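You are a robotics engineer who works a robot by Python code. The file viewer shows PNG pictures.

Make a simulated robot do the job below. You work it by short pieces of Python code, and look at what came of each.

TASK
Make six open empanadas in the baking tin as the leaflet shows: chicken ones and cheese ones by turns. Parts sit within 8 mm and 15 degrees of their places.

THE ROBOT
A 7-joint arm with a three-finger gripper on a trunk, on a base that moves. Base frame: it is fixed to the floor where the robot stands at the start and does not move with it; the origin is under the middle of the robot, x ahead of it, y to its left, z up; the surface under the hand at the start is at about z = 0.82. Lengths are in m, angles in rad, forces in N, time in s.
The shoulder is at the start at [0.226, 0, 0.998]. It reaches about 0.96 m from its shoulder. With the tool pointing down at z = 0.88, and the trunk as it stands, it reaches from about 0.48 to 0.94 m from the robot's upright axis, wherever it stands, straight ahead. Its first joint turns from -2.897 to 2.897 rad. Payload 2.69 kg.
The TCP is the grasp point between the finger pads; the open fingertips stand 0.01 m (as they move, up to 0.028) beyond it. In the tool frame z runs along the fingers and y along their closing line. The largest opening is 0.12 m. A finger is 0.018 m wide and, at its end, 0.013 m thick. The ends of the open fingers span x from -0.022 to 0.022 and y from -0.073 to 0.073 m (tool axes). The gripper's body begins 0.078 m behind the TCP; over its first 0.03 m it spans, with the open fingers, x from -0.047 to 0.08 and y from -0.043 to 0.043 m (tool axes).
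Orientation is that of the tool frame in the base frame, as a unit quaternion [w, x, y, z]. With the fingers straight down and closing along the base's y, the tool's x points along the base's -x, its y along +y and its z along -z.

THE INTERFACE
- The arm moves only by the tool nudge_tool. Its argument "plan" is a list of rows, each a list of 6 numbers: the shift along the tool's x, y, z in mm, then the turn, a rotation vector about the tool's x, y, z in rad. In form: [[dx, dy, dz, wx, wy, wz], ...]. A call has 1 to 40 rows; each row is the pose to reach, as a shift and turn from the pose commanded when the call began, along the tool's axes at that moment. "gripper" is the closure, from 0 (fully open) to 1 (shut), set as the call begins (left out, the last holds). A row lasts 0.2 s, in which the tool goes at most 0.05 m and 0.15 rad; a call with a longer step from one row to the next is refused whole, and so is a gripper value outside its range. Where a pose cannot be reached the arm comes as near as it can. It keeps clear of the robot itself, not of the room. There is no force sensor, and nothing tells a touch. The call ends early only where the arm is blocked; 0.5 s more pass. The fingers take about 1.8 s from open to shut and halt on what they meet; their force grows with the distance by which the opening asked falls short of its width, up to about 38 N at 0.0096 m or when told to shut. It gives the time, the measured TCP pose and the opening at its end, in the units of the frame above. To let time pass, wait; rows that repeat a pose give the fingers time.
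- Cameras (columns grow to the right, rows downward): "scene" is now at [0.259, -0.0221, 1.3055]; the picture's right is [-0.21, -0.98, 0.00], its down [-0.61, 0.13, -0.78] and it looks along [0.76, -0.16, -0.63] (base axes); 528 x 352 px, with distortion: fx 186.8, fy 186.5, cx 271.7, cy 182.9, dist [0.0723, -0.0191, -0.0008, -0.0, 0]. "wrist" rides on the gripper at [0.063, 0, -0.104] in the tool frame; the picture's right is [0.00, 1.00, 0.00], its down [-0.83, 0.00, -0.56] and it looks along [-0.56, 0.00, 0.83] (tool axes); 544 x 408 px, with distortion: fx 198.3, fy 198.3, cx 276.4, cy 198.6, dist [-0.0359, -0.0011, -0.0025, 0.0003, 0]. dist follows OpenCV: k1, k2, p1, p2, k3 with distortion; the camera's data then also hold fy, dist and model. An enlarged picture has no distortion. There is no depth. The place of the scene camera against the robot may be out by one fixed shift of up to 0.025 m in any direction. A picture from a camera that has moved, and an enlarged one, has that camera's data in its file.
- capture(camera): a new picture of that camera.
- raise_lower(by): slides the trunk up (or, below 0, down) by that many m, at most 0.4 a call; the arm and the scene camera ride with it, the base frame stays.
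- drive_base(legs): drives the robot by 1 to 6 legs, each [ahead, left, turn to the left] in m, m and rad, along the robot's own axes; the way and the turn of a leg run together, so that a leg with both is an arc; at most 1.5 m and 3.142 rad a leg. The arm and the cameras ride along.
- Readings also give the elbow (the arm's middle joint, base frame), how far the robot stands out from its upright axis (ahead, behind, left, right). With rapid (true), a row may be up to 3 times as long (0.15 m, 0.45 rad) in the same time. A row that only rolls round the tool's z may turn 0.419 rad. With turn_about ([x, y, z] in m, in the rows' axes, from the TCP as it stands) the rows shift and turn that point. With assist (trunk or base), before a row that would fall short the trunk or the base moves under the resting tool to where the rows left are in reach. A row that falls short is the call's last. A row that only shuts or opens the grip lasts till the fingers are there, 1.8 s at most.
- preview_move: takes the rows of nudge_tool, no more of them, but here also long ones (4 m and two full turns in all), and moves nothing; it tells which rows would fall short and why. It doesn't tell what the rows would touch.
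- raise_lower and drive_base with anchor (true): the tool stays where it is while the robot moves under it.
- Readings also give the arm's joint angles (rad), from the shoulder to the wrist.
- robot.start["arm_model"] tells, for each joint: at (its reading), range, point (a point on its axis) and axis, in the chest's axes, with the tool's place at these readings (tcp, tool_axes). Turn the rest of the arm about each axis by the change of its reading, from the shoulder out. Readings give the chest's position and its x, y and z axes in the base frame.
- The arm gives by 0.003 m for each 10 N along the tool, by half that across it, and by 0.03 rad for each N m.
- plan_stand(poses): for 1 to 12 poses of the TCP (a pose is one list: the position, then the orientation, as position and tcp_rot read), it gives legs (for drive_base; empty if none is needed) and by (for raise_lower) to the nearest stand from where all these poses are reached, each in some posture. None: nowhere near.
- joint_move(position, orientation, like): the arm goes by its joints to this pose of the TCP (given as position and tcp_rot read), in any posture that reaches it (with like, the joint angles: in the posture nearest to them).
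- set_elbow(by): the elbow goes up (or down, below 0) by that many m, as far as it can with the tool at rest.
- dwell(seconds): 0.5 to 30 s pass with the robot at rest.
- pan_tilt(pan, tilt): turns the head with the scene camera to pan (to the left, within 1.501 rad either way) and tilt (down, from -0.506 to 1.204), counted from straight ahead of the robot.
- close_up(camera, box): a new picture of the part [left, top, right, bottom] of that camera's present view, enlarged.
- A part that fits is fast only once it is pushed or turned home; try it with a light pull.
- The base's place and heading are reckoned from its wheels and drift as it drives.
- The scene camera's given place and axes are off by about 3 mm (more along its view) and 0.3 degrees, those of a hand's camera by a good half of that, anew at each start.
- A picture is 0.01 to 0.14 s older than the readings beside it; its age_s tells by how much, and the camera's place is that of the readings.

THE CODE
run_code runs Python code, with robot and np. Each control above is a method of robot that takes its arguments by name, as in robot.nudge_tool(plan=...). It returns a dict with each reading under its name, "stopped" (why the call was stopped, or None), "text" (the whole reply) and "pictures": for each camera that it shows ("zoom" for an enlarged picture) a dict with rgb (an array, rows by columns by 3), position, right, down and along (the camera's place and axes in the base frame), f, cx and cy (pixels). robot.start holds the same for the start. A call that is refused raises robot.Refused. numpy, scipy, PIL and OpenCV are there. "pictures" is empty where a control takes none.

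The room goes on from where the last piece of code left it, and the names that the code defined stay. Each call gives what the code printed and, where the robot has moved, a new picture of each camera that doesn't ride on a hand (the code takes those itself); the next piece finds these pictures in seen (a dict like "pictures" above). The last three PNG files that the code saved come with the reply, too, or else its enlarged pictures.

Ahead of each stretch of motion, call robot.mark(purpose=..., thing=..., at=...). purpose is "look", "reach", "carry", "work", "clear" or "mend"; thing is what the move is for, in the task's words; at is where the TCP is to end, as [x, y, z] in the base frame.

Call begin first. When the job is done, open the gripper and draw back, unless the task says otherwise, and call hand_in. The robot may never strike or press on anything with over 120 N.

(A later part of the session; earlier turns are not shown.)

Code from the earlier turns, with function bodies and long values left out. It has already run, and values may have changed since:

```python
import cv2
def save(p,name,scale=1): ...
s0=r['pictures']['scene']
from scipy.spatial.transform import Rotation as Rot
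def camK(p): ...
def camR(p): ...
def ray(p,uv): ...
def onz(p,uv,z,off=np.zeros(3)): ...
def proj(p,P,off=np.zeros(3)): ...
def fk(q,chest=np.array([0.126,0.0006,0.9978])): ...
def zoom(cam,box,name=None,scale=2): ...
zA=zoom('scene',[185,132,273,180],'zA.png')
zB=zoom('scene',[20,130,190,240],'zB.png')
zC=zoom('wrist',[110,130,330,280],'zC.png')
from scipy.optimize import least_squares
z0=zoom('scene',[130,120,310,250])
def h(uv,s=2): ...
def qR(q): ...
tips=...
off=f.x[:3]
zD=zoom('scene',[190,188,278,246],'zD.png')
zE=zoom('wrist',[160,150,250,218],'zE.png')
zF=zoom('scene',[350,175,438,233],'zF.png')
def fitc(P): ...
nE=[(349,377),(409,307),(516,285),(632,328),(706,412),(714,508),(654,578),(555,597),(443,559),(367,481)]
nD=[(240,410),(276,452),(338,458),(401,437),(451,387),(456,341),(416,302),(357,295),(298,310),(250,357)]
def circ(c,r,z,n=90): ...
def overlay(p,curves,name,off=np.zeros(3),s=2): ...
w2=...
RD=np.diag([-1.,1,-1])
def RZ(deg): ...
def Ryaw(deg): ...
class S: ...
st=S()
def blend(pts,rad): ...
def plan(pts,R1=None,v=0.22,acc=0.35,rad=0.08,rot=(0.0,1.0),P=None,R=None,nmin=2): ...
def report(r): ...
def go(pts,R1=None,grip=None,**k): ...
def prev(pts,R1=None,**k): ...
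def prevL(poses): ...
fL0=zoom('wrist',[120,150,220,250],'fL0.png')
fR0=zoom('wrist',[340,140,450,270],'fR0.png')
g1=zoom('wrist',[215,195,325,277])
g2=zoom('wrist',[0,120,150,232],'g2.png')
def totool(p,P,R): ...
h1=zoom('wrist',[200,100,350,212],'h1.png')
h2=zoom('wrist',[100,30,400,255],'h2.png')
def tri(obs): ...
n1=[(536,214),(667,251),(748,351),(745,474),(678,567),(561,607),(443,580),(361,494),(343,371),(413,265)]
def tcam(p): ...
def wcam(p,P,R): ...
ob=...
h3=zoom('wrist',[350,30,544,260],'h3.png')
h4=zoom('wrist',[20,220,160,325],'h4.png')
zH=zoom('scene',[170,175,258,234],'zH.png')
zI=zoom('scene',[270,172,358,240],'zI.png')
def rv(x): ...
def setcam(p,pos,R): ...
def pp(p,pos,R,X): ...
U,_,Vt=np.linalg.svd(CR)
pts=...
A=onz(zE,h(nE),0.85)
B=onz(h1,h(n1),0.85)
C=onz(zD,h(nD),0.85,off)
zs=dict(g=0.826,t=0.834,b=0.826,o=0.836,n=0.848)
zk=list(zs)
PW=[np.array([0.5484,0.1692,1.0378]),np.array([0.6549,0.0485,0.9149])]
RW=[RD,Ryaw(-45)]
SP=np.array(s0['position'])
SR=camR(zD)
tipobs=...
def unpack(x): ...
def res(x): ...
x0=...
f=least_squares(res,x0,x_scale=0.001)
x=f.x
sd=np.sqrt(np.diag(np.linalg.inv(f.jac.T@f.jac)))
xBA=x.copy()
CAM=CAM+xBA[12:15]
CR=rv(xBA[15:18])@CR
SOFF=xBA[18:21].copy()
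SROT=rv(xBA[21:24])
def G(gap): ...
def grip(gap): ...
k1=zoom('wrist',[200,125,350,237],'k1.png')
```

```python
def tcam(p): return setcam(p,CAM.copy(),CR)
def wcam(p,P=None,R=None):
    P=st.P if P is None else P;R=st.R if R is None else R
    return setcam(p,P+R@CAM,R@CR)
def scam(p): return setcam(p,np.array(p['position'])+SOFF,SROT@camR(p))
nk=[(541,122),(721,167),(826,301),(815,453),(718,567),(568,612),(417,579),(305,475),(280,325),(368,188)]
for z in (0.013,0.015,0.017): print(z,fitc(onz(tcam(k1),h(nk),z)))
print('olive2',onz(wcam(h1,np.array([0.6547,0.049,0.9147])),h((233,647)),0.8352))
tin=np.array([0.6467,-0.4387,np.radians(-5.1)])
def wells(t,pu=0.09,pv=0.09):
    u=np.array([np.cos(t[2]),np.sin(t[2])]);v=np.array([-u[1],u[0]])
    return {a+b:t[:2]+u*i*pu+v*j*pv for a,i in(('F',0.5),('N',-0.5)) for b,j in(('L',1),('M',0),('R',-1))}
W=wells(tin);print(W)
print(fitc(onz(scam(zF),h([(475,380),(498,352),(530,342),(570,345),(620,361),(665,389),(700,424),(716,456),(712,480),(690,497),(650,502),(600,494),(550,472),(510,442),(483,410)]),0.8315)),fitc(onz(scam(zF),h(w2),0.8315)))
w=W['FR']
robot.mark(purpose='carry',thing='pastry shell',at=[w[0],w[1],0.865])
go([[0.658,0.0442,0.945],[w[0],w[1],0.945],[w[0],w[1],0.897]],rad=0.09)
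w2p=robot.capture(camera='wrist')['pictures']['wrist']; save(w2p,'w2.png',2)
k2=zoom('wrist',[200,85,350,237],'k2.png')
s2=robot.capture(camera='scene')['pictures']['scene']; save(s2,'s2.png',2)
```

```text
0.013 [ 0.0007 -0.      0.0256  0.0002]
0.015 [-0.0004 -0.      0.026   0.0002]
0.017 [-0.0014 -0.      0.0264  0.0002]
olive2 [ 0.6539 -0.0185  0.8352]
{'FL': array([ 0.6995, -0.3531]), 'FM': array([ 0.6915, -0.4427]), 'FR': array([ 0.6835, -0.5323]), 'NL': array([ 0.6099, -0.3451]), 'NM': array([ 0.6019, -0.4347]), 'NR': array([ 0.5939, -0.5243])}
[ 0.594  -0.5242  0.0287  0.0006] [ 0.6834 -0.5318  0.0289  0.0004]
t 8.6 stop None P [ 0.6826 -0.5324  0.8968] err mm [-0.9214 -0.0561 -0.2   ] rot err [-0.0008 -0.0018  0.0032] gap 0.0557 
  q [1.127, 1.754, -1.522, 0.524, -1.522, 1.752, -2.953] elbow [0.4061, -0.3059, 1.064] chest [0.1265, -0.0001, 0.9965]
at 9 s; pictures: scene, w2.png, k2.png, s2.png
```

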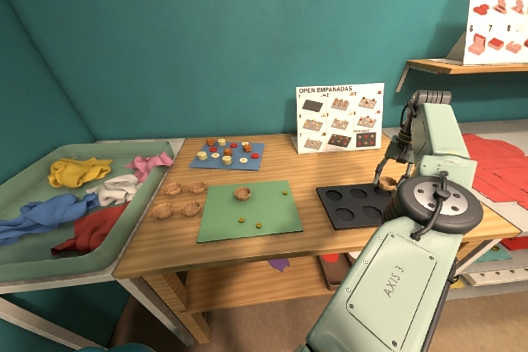

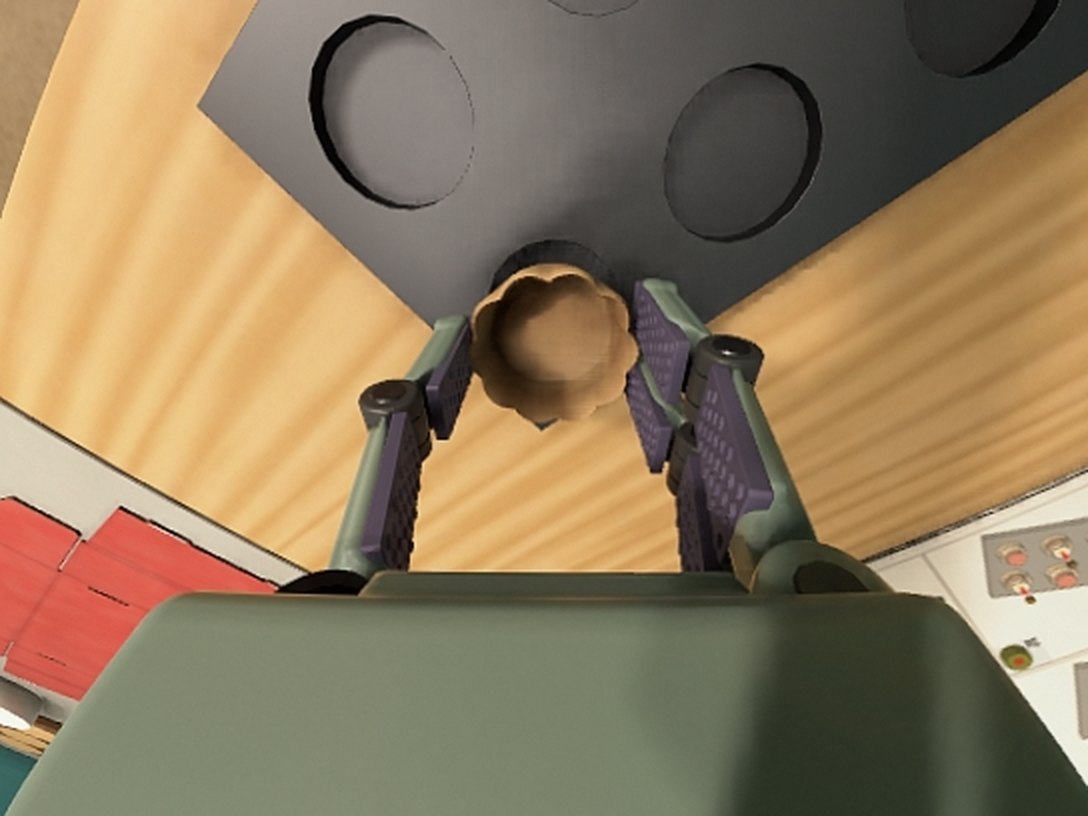

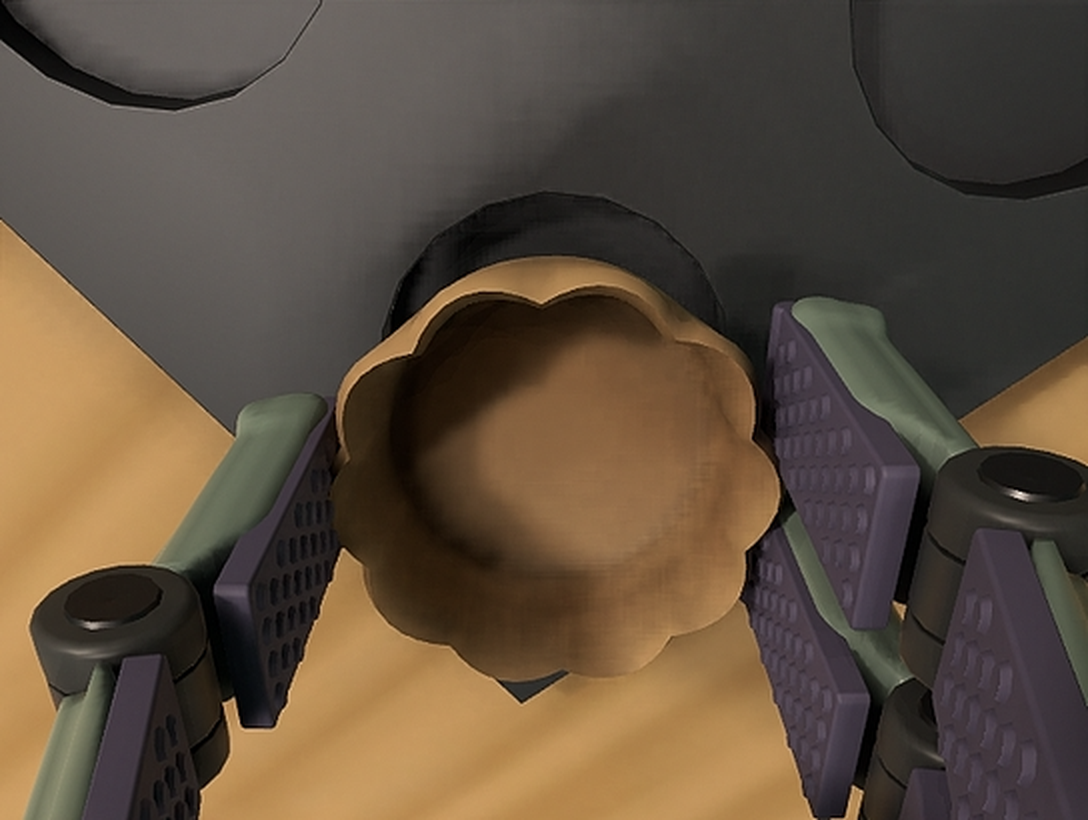

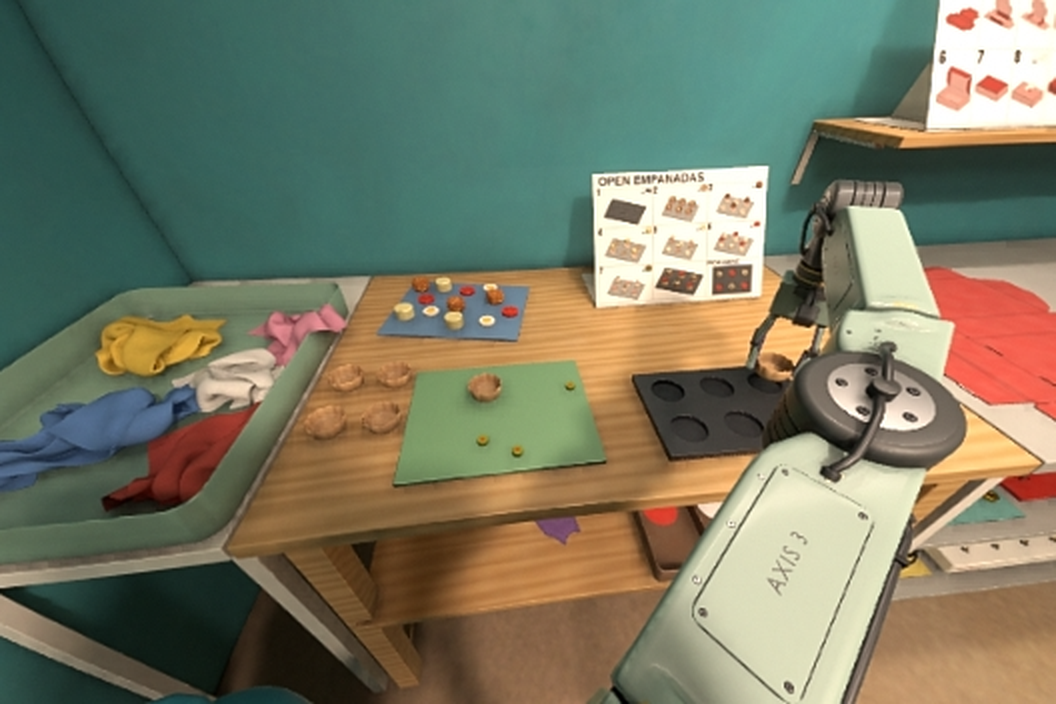

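```python
zL=zoom('scene',[292,95,390,160],'zL.png')
k3=zoom('wrist',[90,0,430,230],'k3.png')
Pm,Rm=np.array(st.last['position']),qR(st.last['tcp_rot'])
arc=[(383,334),(398,286),(434,240),(486,206),(548,192),(611,199),(667,228),(706,274),(724,325)]
nk2=[(542,305),(673,344),(753,440),(745,551),(672,637),(449,645),(364,566),(350,458),(415,355)]
print('shell in tool',fitc(onz(tcam(k2),h(nk2),0.0152)))
for zt in (0.830,0.8315,0.833):
    c=wcam(k2,Pm,Rm);print(zt,fitc(onz(c,h(arc),zt)),onz(c,h((522,702)),zt),onz(wcam(w2p,Pm,Rm),h((198,106)),zt))
c=wcam(k3,Pm,Rm)
def rect(t,z,a=0.0942,b=0.139,n=40):
    u=np.array([np.cos(t[2]),np.sin(t[2])]);v=np.array([-u[1],u[0]])
    K=[t[:2]+u*a*i+v*b*j for i,j in((1,1),(1,-1),(-1,-1),(-1,1),(1,1))]
    return np.array([np.r_[K[i]+(K[i+1]-K[i])*s,z] for i in range(4) for s in np.linspace(0,1,n)])
overlay(c,[circ(w,0.0287,0.8315,48) for w in W.values()]+[rect(tin,0.8315)],'a.png')
```

```text
shell in tool [-0.0007 -0.0001  0.0261  0.0002]
0.83 [ 0.6847 -0.5339  0.0293  0.0001] [ 0.7307 -0.5887  0.83  ] [ 0.5393 -0.5714  0.83  ]
0.8315 [ 0.6843 -0.5335  0.029   0.0001] [ 0.7299 -0.5878  0.8315] [ 0.5402 -0.5706  0.8315]
0.833 [ 0.6839 -0.5331  0.0288  0.0001] [ 0.7291 -0.587   0.833 ] [ 0.541  -0.5699  0.833 ]
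at 9 s; pictures: zL.png, k3.png, a.png
```

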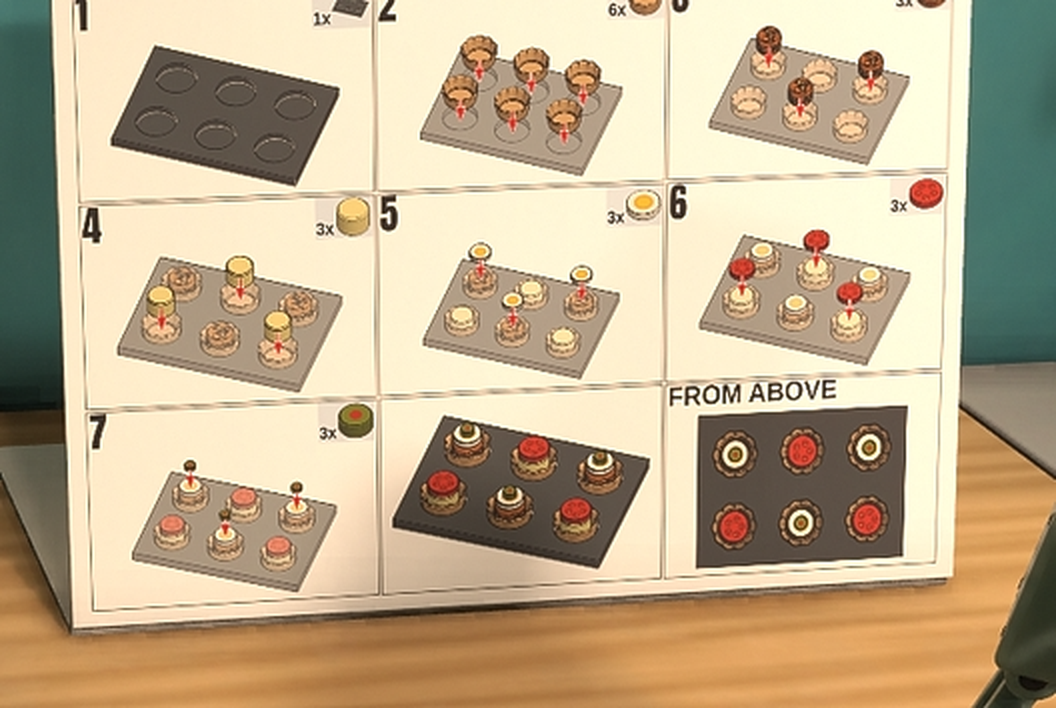

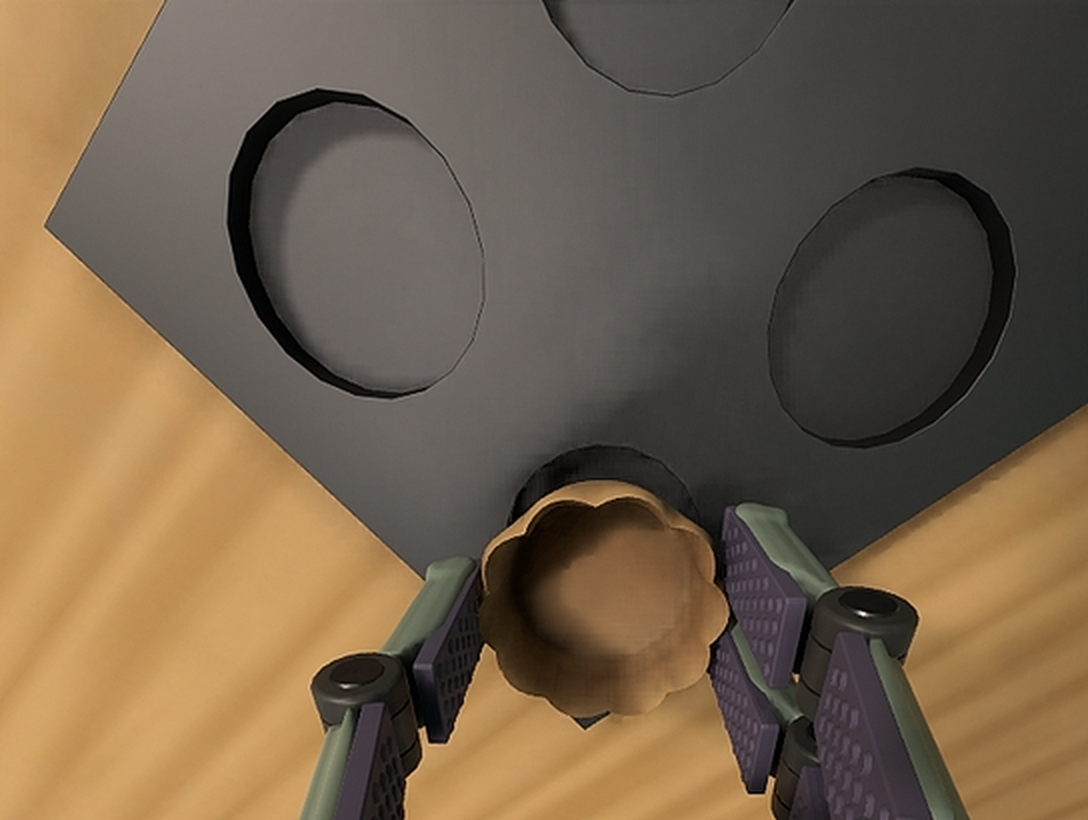

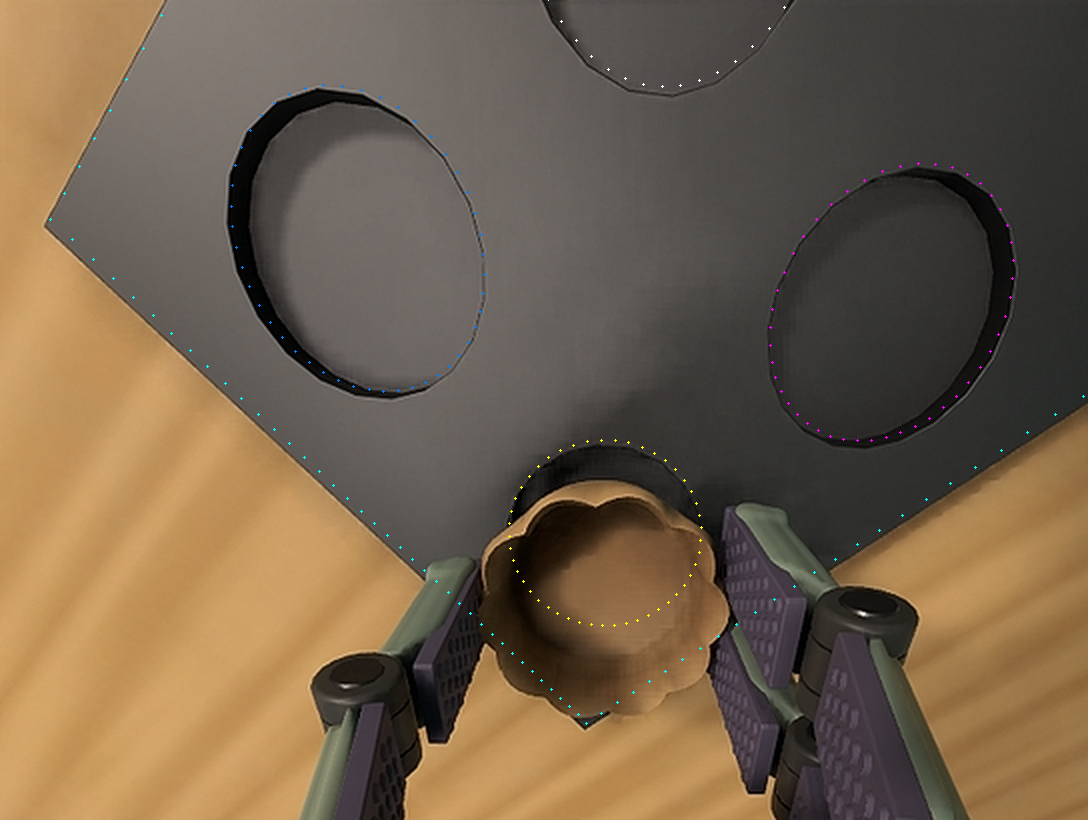

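```python
from scipy.ndimage import map_coordinates, gaussian_filter
def edgefit(p,fn,x0,wins=(10,5,3),thr=2.0,sig=1.0,prior=None,mask=None,gfun=None):
    img=gaussian_filter(p['rgb'].astype(float),(sig,sig,0)); H,Wd=img.shape[:2]; x=np.array(x0,float)
    for win in wins:
        X,T=fn(x); uv=proj(p,X); t=proj(p,X+T*1e-4)-uv; t/=np.linalg.norm(t,axis=1,keepdims=True); n=np.c_[t[:,1],-t[:,0]]
        ds=np.arange(-win-1,win+1.01,0.25); Sx=uv[:,None,:]+ds[None,:,None]*n[:,None,:]
        ok=(Sx[...,0].min(1)>0)&(Sx[...,0].max(1)<Wd-1)&(Sx[...,1].min(1)>0)&(Sx[...,1].max(1)<H-1)
        if mask is not None: ok&=mask(uv,X)
        c=np.stack([map_coordinates(img[...,k],[Sx[...,1],Sx[...,0]],order=1,mode='nearest') for k in range(3)],-1)
        g=np.linalg.norm(c[:,4:]-c[:,:-4],axis=-1) if gfun is None else gfun(c[:,4:],c[:,:-4])
        dd=ds[2:-2]; j=(g*(1-0.3*(dd/win)**2)).argmax(1); ok&=(g[np.arange(len(j)),j]>thr)&(np.abs(dd[j])<win)
        e=uv+dd[j][:,None]*n
        def r_(y):
            r=((proj(p,fn(y)[0][ok])-e[ok])*n[ok]).sum(1)
            return r if prior is None else np.r_[r,(y-x0)/np.array(prior)]
        f=least_squares(r_,x,loss='cauchy',f_scale=max(0.5,win/5),x_scale=1e-3); x=f.x
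    rr=f.fun[:ok.sum()]
    return x,dict(n=int(ok.sum()),inl=int((np.abs(rr)<1).sum()),med=round(float(np.median(np.abs(rr))),2))
def cT(c,r,z,n=64,a0=0,a1=2*np.pi):
    a=np.linspace(a0,a1,n,endpoint=False); return np.c_[c[0]+r*np.cos(a),c[1]+r*np.sin(a),np.full(n,z)],np.c_[-np.sin(a),np.cos(a),0*a]
def cat(L): return np.concatenate([l[0] for l in L]),np.concatenate([l[1] for l in L])
def rT(t,z,a=0.0945,b=0.1395,n=40):
    X=rect(t,z,a,b,n);T=np.concatenate([np.tile(X[i*n+1]-X[i*n],(n,1)) for i in range(4)]);return X,T/np.linalg.norm(T,axis=1,keepdims=True)
c=wcam(k3,Pm,Rm)
fn=lambda x:cat([cT(w,x[3],0.8315) for w in wells(x[:3],x[4],x[4]).values()]+[rT(x[:3],0.8315,x[5],x[6])])
mk=lambda uv,X:(uv[:,1]<245)|(uv[:,0]<205)&(uv[:,1]<285)|(uv[:,0]>420)&(uv[:,1]<285)
x,i=edgefit(c,fn,np.r_[tin+[0.001,-0.001,0],0.0287,0.09,0.0945,0.1395],wins=(4,3,2),mask=mk);print(x,np.degrees(x[2]),i,wells(x[:3],x[4],x[4]))
overlay(c,[fn(x)[0]]+[circ(w,x[3],0.8315-0.008,48) for w in wells(x[:3],x[4],x[4]).values()],'a.png')
```

```text
[ 0.6475 -0.4396 -0.0891  0.0293  0.0905  0.0957  0.1409] -5.106009393615998 {'n': 208, 'inl': 205, 'med': 0.22} {'FL': array([ 0.7006, -0.3535]), 'FM': array([ 0.6925, -0.4436]), 'FR': array([ 0.6845, -0.5337]), 'NL': array([ 0.6105, -0.3454]), 'NM': array([ 0.6024, -0.4356]), 'NR': array([ 0.5944, -0.5257])}
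at 9 s; pictures: a.png
```

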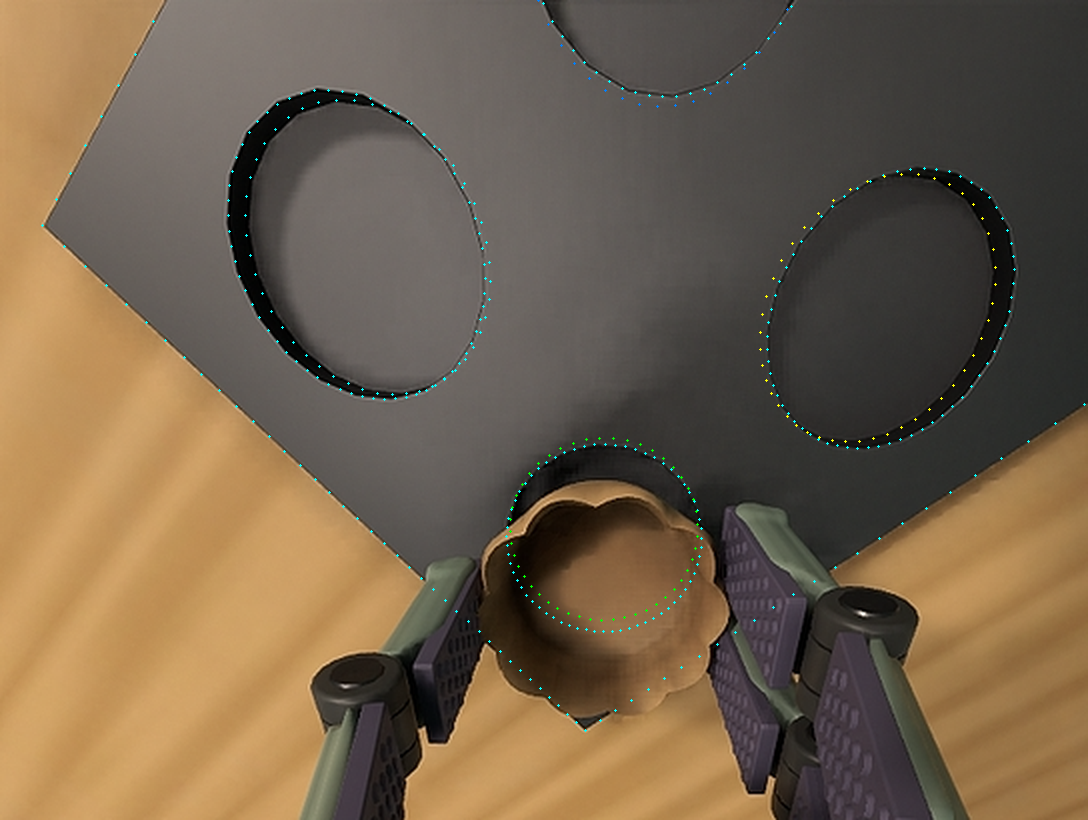

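```python
tin=np.array([0.6474,-0.4397,np.radians(-5.1)]);W=wells(tin);ZT=0.8324
go([[0.6846,-0.5328,0.882],[0.6846,-0.5328,0.8642]],v=0.08,acc=0.15)
k4=zoom('wrist',[200,85,350,237],'k4.png')
kS=zoom('scene',[340,160,428,219],'kS.png')
```

```text
t 9.8 stop None P [ 0.6845 -0.5308  0.8632] err mm [-0.1  2.  -1. ] rot err [-0.0008 -0.0018  0.0032] gap 0.0557 
  q [1.155, 1.709, -1.531, 0.586, -1.529, 1.707, -2.922] elbow [0.4027, -0.3143, 1.0469] chest [0.1264, -0.0001, 0.9965]
at 10 s; pictures: scene, k4.png, kS.png
```

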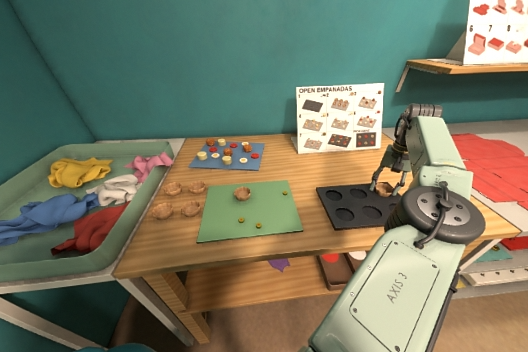

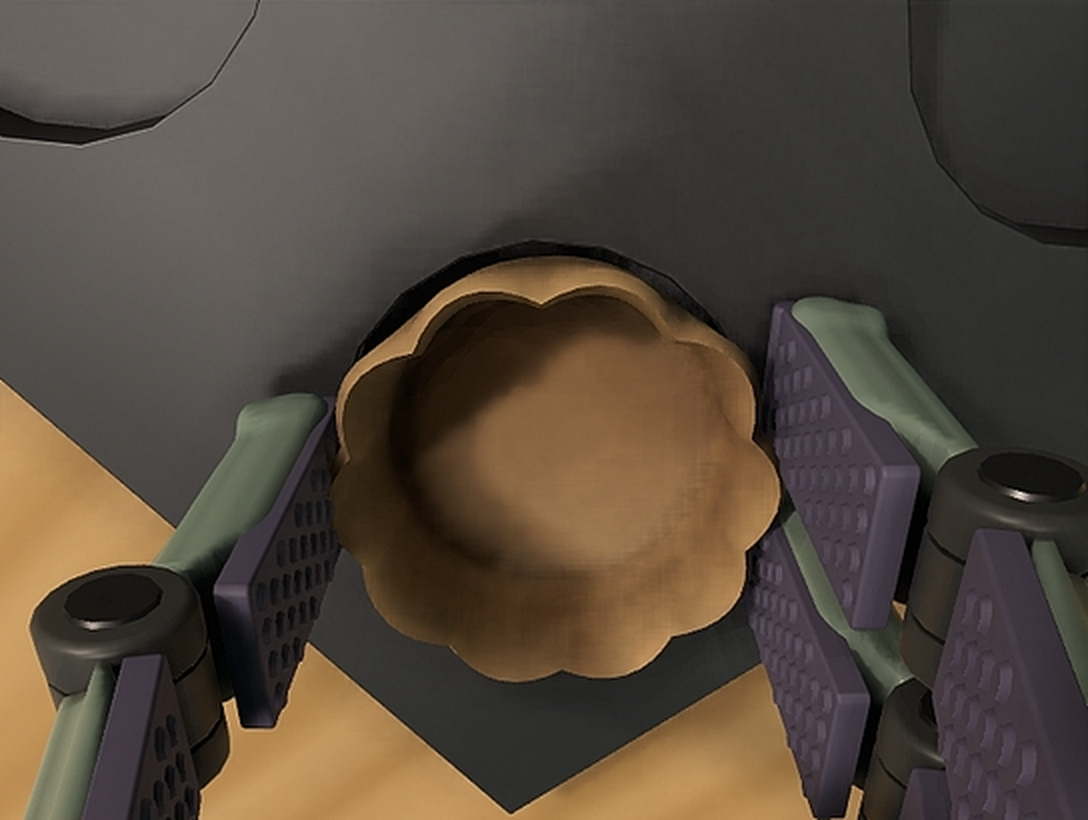

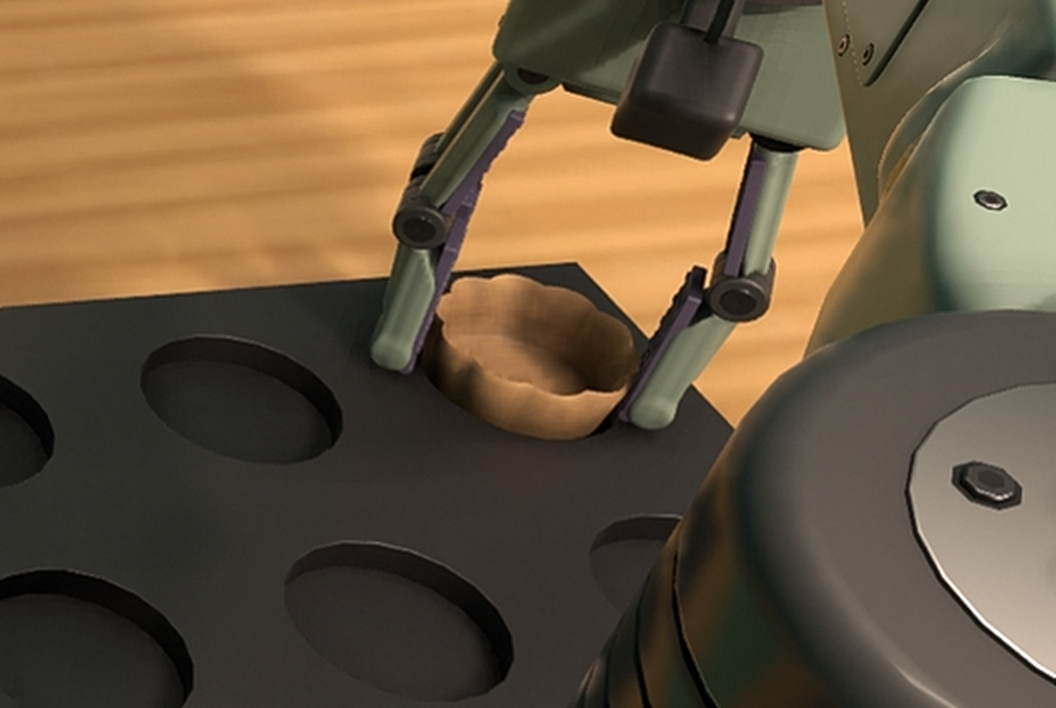

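```python
k5=zoom('wrist',[60,0,460,300])
def gripmask(p,gap,held=0.0):
    # true where the picture is clear of the hand
    H,Wd=p['rgb'].shape[:2];m=np.ones((H,Wd),np.uint8);t=tcam(p)
    def box(xs,ys,zs):
        X=np.array([[a,b,c] for a in xs for b in ys for c in zs]);uv=proj(t,X)
        cv2.fillConvexPoly(m,cv2.convexHull(np.round(uv).astype(np.int32)),0)
    g=gap/2
    box((-0.0105,0.0105),(-g+0.001,-g-0.016),(0.030,-0.012));box((-0.012,0.012),(-g+0.003,-g-0.024),(-0.006,-0.03));box((-0.012,0.012),(-0.015,-0.048),(-0.03,-0.07))
    box((-0.0235,0.0235),(g-0.001,g+0.016),(0.030,-0.012));box((-0.025,0.025),(g-0.003,g+0.024),(-0.006,-0.03));box((-0.025,0.025),(0.015,0.048),(-0.03,-0.07))
    vv=p['cy']+p['f']*(283-198.6)/198.3
    if vv<H: m[max(0,int(vv)):]=0
    if held:
        X=np.r_[circ((0,0),held,0.010),circ((0,0),held*0.95,0.043)];cv2.fillConvexPoly(m,cv2.convexHull(np.round(proj(t,X)).astype(np.int32)),0)
    return lambda uv,X:m[np.clip(np.round(uv[:,1]).astype(int),0,H-1),np.clip(np.round(uv[:,0]).astype(int),0,Wd-1)]>0
def fit_tin(p,held=0.031,empty=None,name='a.png',wins=(6,3,2),R=None):
    c=wcam(p,None,R)
    fn=lambda x:cat([cT(w,0.0291,x[3]) for k,w in wells(x[:3]).items() if empty is None or k in empty]+[rT(x[:3],x[3],0.0951,0.1401,60)])
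    x,i=edgefit(c,fn,np.r_[tin,ZT],wins=wins,mask=gripmask(p,st.last['finger_gap'],held))
    if name: overlay(c,[fn(x)[0]],name)
    print('tin',x,round(np.degrees(x[2]),2),i);return x
for RR in (st.R,qR(st.last['tcp_rot']),camR(k5)@CR.T):
    x=fit_tin(k5,R=RR);print(wells(x[:3])['FR'],st.P+RR@np.array([-0.0007,-0.0001,0.035]))
x=fit_tin(k3 if False else k5)
zS=zoom('scene',[145,170,265,250],'zS.png')
zBb=zoom('scene',[183,128,271,187],'zBb.png')
```

```text
tin [ 0.6479 -0.4401 -0.0927  0.8326] -5.31 {'n': 195, 'inl': 194, 'med': 0.24}
[ 0.6843 -0.5339] [ 0.685  -0.5334  0.8292]
tin [ 0.6477 -0.4403 -0.0895  0.8325] -5.13 {'n': 195, 'inl': 193, 'med': 0.23}
[ 0.6845 -0.5339] [ 0.6851 -0.5334  0.8292]
tin [ 0.6476 -0.4404 -0.0915  0.8326] -5.24 {'n': 195, 'inl': 192, 'med': 0.24}
[ 0.6842 -0.5341] [ 0.685  -0.5335  0.8292]
tin [ 0.6479 -0.4401 -0.0927  0.8326] -5.31 {'n': 195, 'inl': 194, 'med': 0.24}
at 10 s; pictures: a.png, zS.png, zBb.png
```

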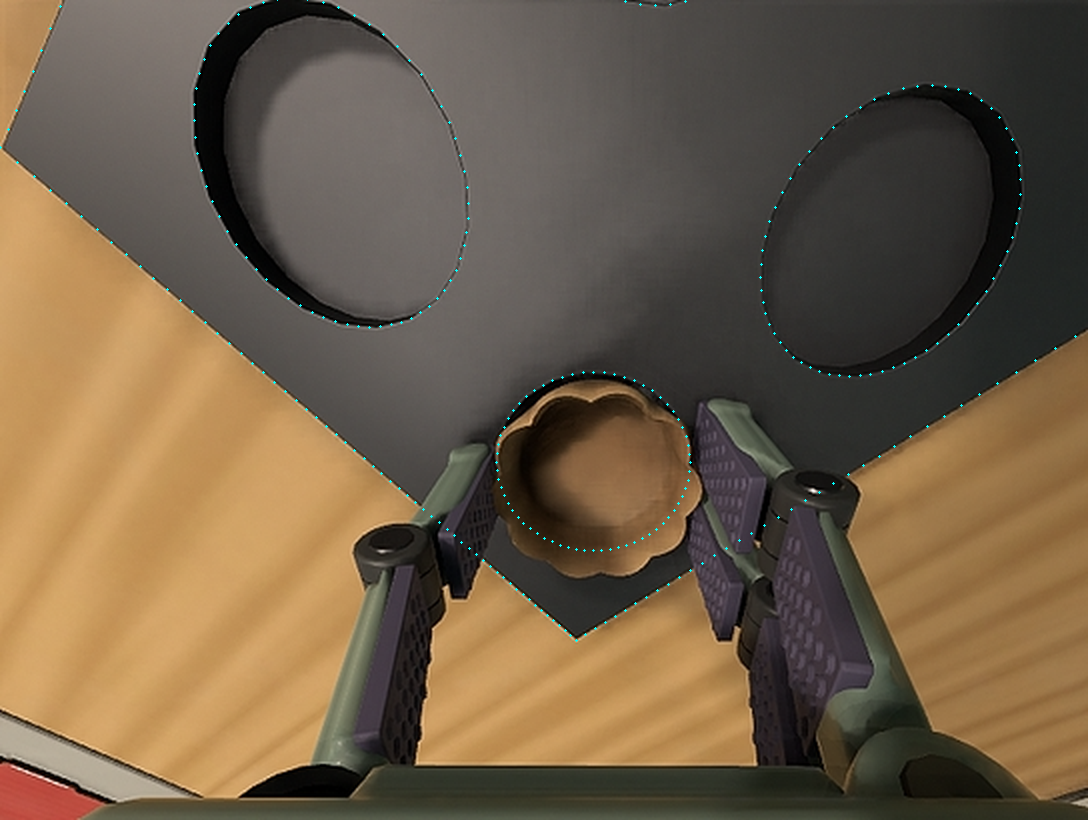

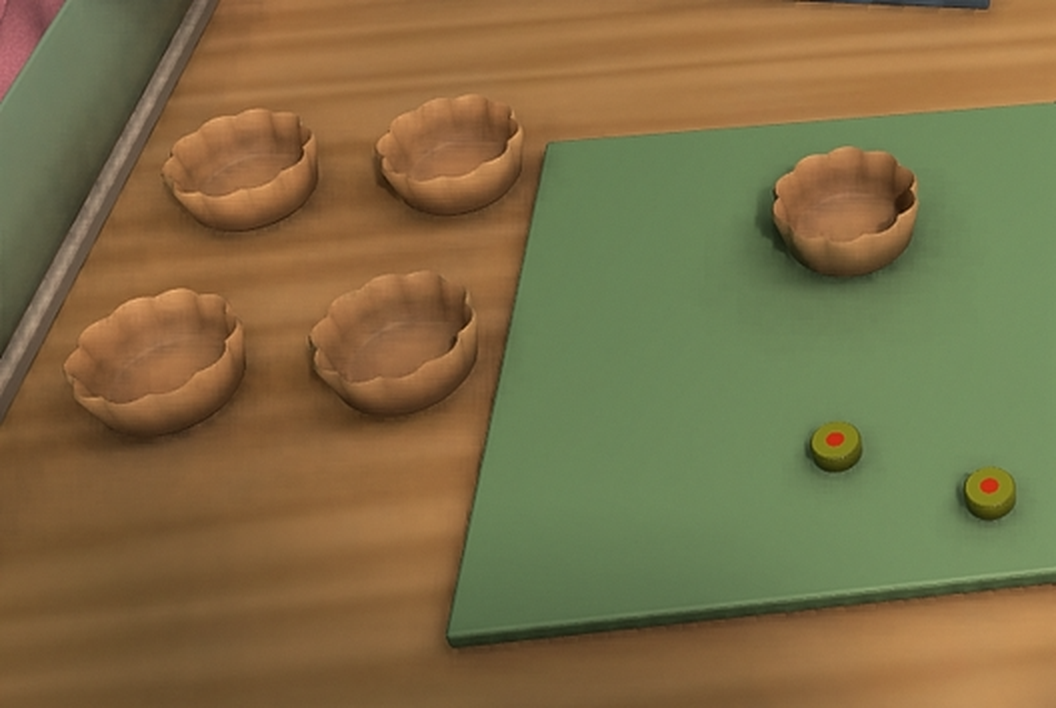

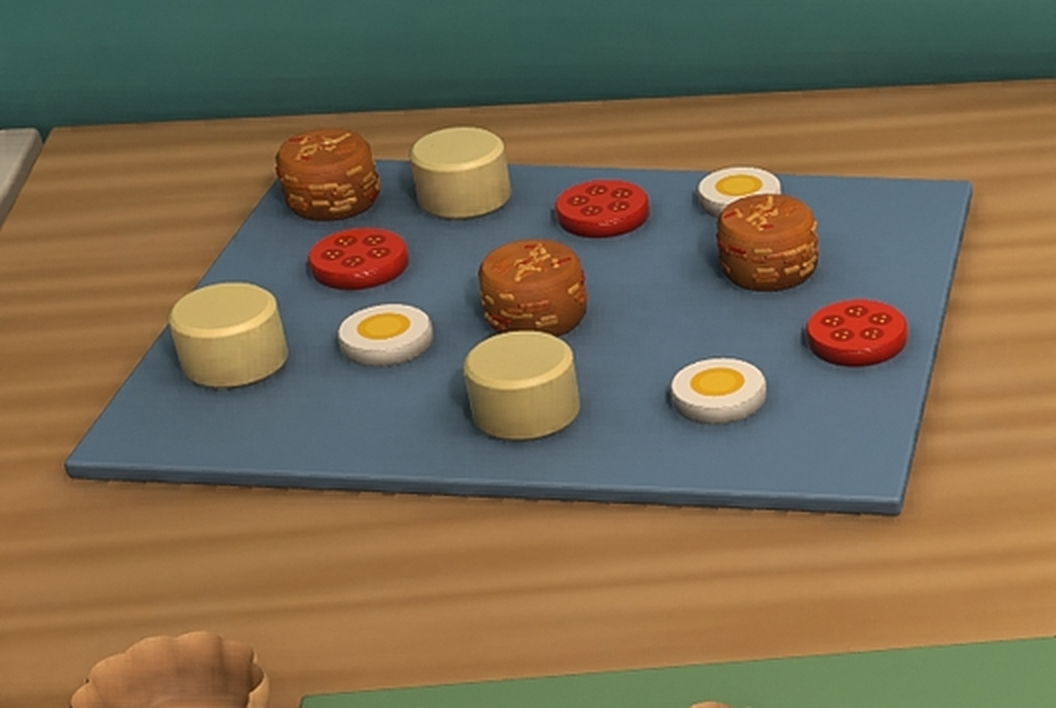

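```python
T0=(PW[0]+xBA[0:3],rv(xBA[3:6])@RW[0]);T1=(PW[1]+xBA[6:9],rv(xBA[9:12])@RW[1])
def rimT(x,z0,a=0.002,b=0.002,r0=0.0260,n=120):
    th=np.linspace(0,2*np.pi,n,endpoint=False)+np.pi/n
    def P(t):
        s=np.abs(np.sin(5*t));r=r0+a*s;return np.c_[x[0]+r*np.cos(t+x[2]),x[1]+r*np.sin(t+x[2]),z0+b*s]
    X=P(th);T=P(th+1e-4)-X;return X,T/np.linalg.norm(T,axis=1,keepdims=True)
def phase(P,c): return np.angle(np.exp(10j*np.arctan2(P[:,1]-c[1],P[:,0]-c[0])).mean())/10
c=wcam(h1,*T1);Pn=onz(c,h(n1),0.8505);cc=fitc(Pn)
fn=lambda x:rimT(x,0.8505,x[3],x[4],x[5])
x,i=edgefit(c,fn,[cc[0],cc[1],phase(Pn,cc),0.0015,0.002,0.026],wins=(4,3,2));print(x,i);overlay(c,[fn(x)[0]],'a.png')
RIM=x[3:6].copy()
SH={}
for k,nn in dict(s3=[(368,155),(448,138),(524,165),(569,215),(566,278),(516,324),(445,341),(372,320),(320,268),(320,205)],
 s4=[(778,205),(851,175),(931,181),(978,226),(990,287),(945,342),(872,368),(800,361),(748,320),(740,258)],
 s5=[(342,544),(411,529),(483,546),(527,580),(528,630),(492,666),(427,679),(362,668),(316,630),(310,582)],
 s6=[(703,578),(763,556),(834,561),(881,590),(893,636),(862,678),(800,701),(735,697),(685,668),(678,620)]).items():
    Pn=onz(wcam(g1,*T0),h(nn),0.8448);cc=fitc(Pn);SH[k]=np.r_[cc[:2],phase(Pn,cc),0.8448];print(k,cc)
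Pn=onz(scam(zS),h([(782,226),(823,240),(870,235),(903,213),(913,187),(897,165),(865,152),(828,155),(793,173),(779,198)]),0.8505);cc=fitc(Pn);SH['s2']=np.r_[cc[:2],phase(Pn,cc),0.8505];print(cc)
overlay(scam(zS),[rimT(v,v[3],*RIM)[0] for v in SH.values()],'b.png')
overlay(wcam(h3,*T1),[rimT(v,v[3],*RIM)[0] for v in SH.values()],'c.png')
```

```text
[ 0.6579  0.0446 -0.0955  0.0028  0.      0.0259] {'n': 120, 'inl': 120, 'med': 0.15}
s3 [0.7346 0.1367 0.0259 0.0002]
s4 [0.7428 0.221  0.0258 0.0004]
s5 [0.8433 0.1264 0.0261 0.0003]
s6 [0.8516 0.2105 0.026  0.0004]
[ 0.7637 -0.0332  0.0266  0.0007]
at 10 s; pictures: a.png, b.png, c.png
```

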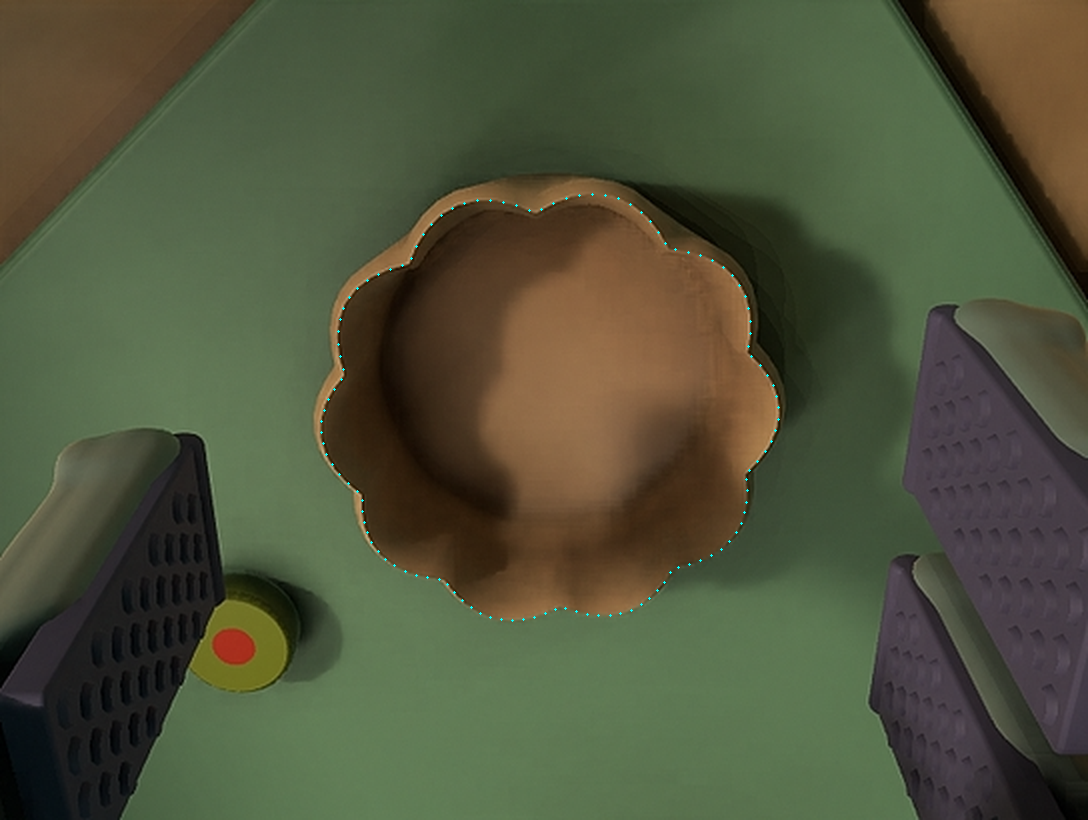

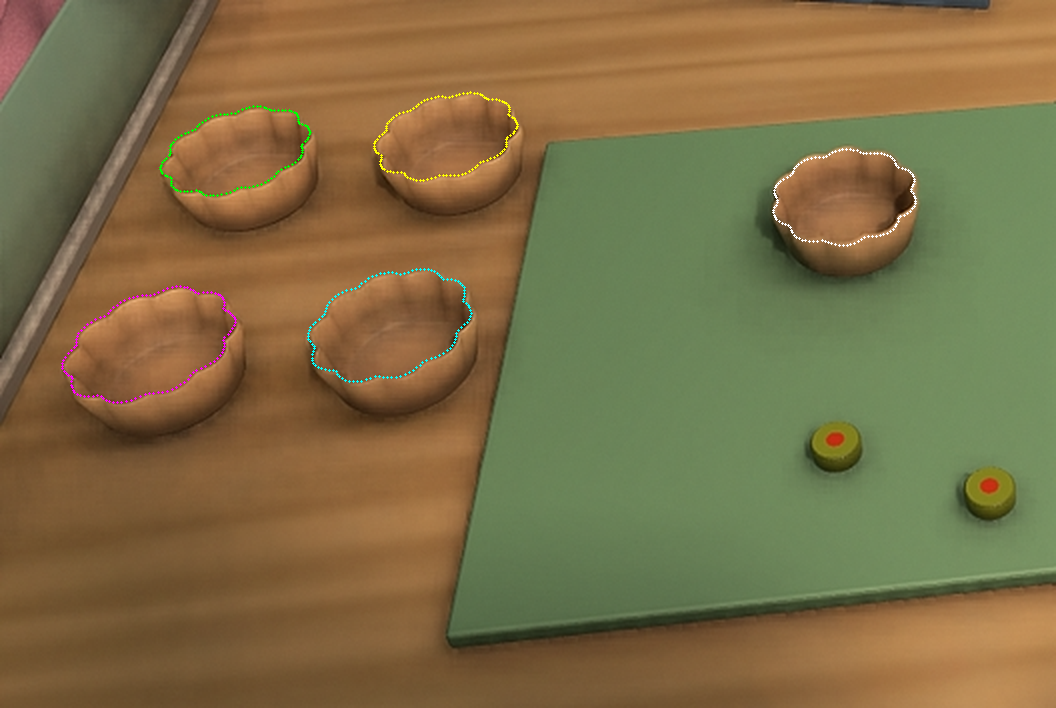

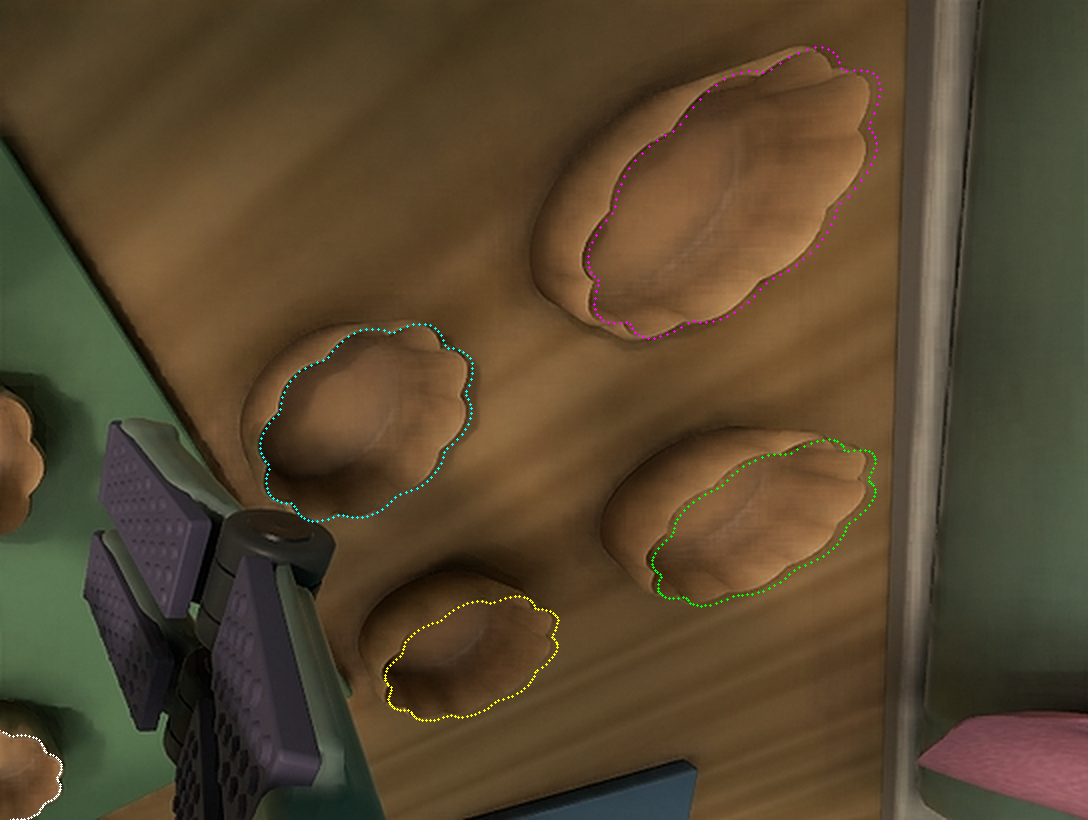

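```python
for k in('s3','s4','s5','s6'):
    v=SH[k];out=[]
    for z in (0.842,0.846):
        for c in (wcam(g1,*T0),wcam(h3,*T1)):
            x0=v[:3].copy();x0[:2]=onz(c,proj(c,[v[0],v[1],v[3]]),z)[:2]
            x,i=edgefit(c,lambda x:rimT(x,z,*RIM),x0,wins=(6,4,2));out.append(x)
    d0=(out[0]-out[1])[:2];d1=(out[2]-out[3])[:2];s=-(d0@(d1-d0))/((d1-d0)@(d1-d0));x=out[0]+s*(out[2]-out[0])
    print(k,x,0.842+0.004*s,d0+s*(d1-d0));SH[k]=np.r_[x,0.842+0.004*s]
def wz(box=(190,85,360,237)): return zoom('wrist',box)
def fit_shell(v,name='a.png',p=None,freez=False):
    p=wz() if p is None else p;c=wcam(p);best=None
    for ph in (0,0.21,0.42):
        fn=lambda x:rimT(x,v[3],*RIM)
        x,i=edgefit(c,fn,np.r_[v[:2],v[2]+ph],wins=(12,6,3,2))
        if best is None or i['inl']>best[1]['inl']:best=(x,i)
    x,i=best
    y,j=edgefit(c,lambda x:rimT(x,x[3],*RIM),np.r_[x,v[3]],wins=(2,2))
    if name: overlay(c,[rimT(y,y[3],*RIM)[0]],name)
    print('shell',x,i,'free z',y,j);return np.r_[x,v[3]],y
robot.mark(purpose='clear',thing='pastry shell',at=[0.6846,-0.5328,0.90])
grip(0.068)
v=SH['s2']
robot.mark(purpose='reach',thing='pastry shell',at=[v[0],v[1],0.866])
go([[st.P[0],st.P[1],0.94],[v[0],v[1],0.94],[v[0],v[1],0.895]],Ryaw(-45),rad=0.09)
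x,y=fit_shell(v)
```

```text
s3 [ 0.7356  0.1365 -0.0613] 0.8433411691377518 [0.0006 0.0003]
s4 [0.7441 0.2211 0.1676] 0.8429017854072168 [0.0008 0.0003]
s5 [ 0.8489  0.1256 -0.0016] 0.8398570362231388 [ 0.0011 -0.0009]
s6 [0.8555 0.2109 0.2198] 0.8412750580198214 [ 0.0016 -0.0004]
t 10.6 stop None P [ 0.6845 -0.531   0.863 ] err mm [-0.1  1.8 -1.2] rot err [ 0.0011 -0.0026  0.0032] gap 0.0681 
  q [1.154, 1.709, -1.529, 0.583, -1.529, 1.707, -2.922] elbow [0.4027, -0.3143, 1.0469] chest [0.1264, -0.0001, 0.9965]
t 14.5 stop None P [ 0.7653 -0.0331  0.8938] err mm [ 1.5761  0.134  -1.2   ] rot err [0.     0.     0.0014] gap 0.0681 
  q [0.88, 1.824, -1.48, 1.581, -1.318, 1.656, -1.632] elbow [0.4734, -0.2469, 1.088] chest [0.1261, -0.0004, 0.9965]
shell [ 0.7645 -0.0335  0.204 ] {'n': 116, 'inl': 115, 'med': 0.46} free z [ 0.7642 -0.0333  0.2019  0.8514] {'n': 118, 'inl': 118, 'med': 0.19}
at 14 s; pictures: scene, a.png
```

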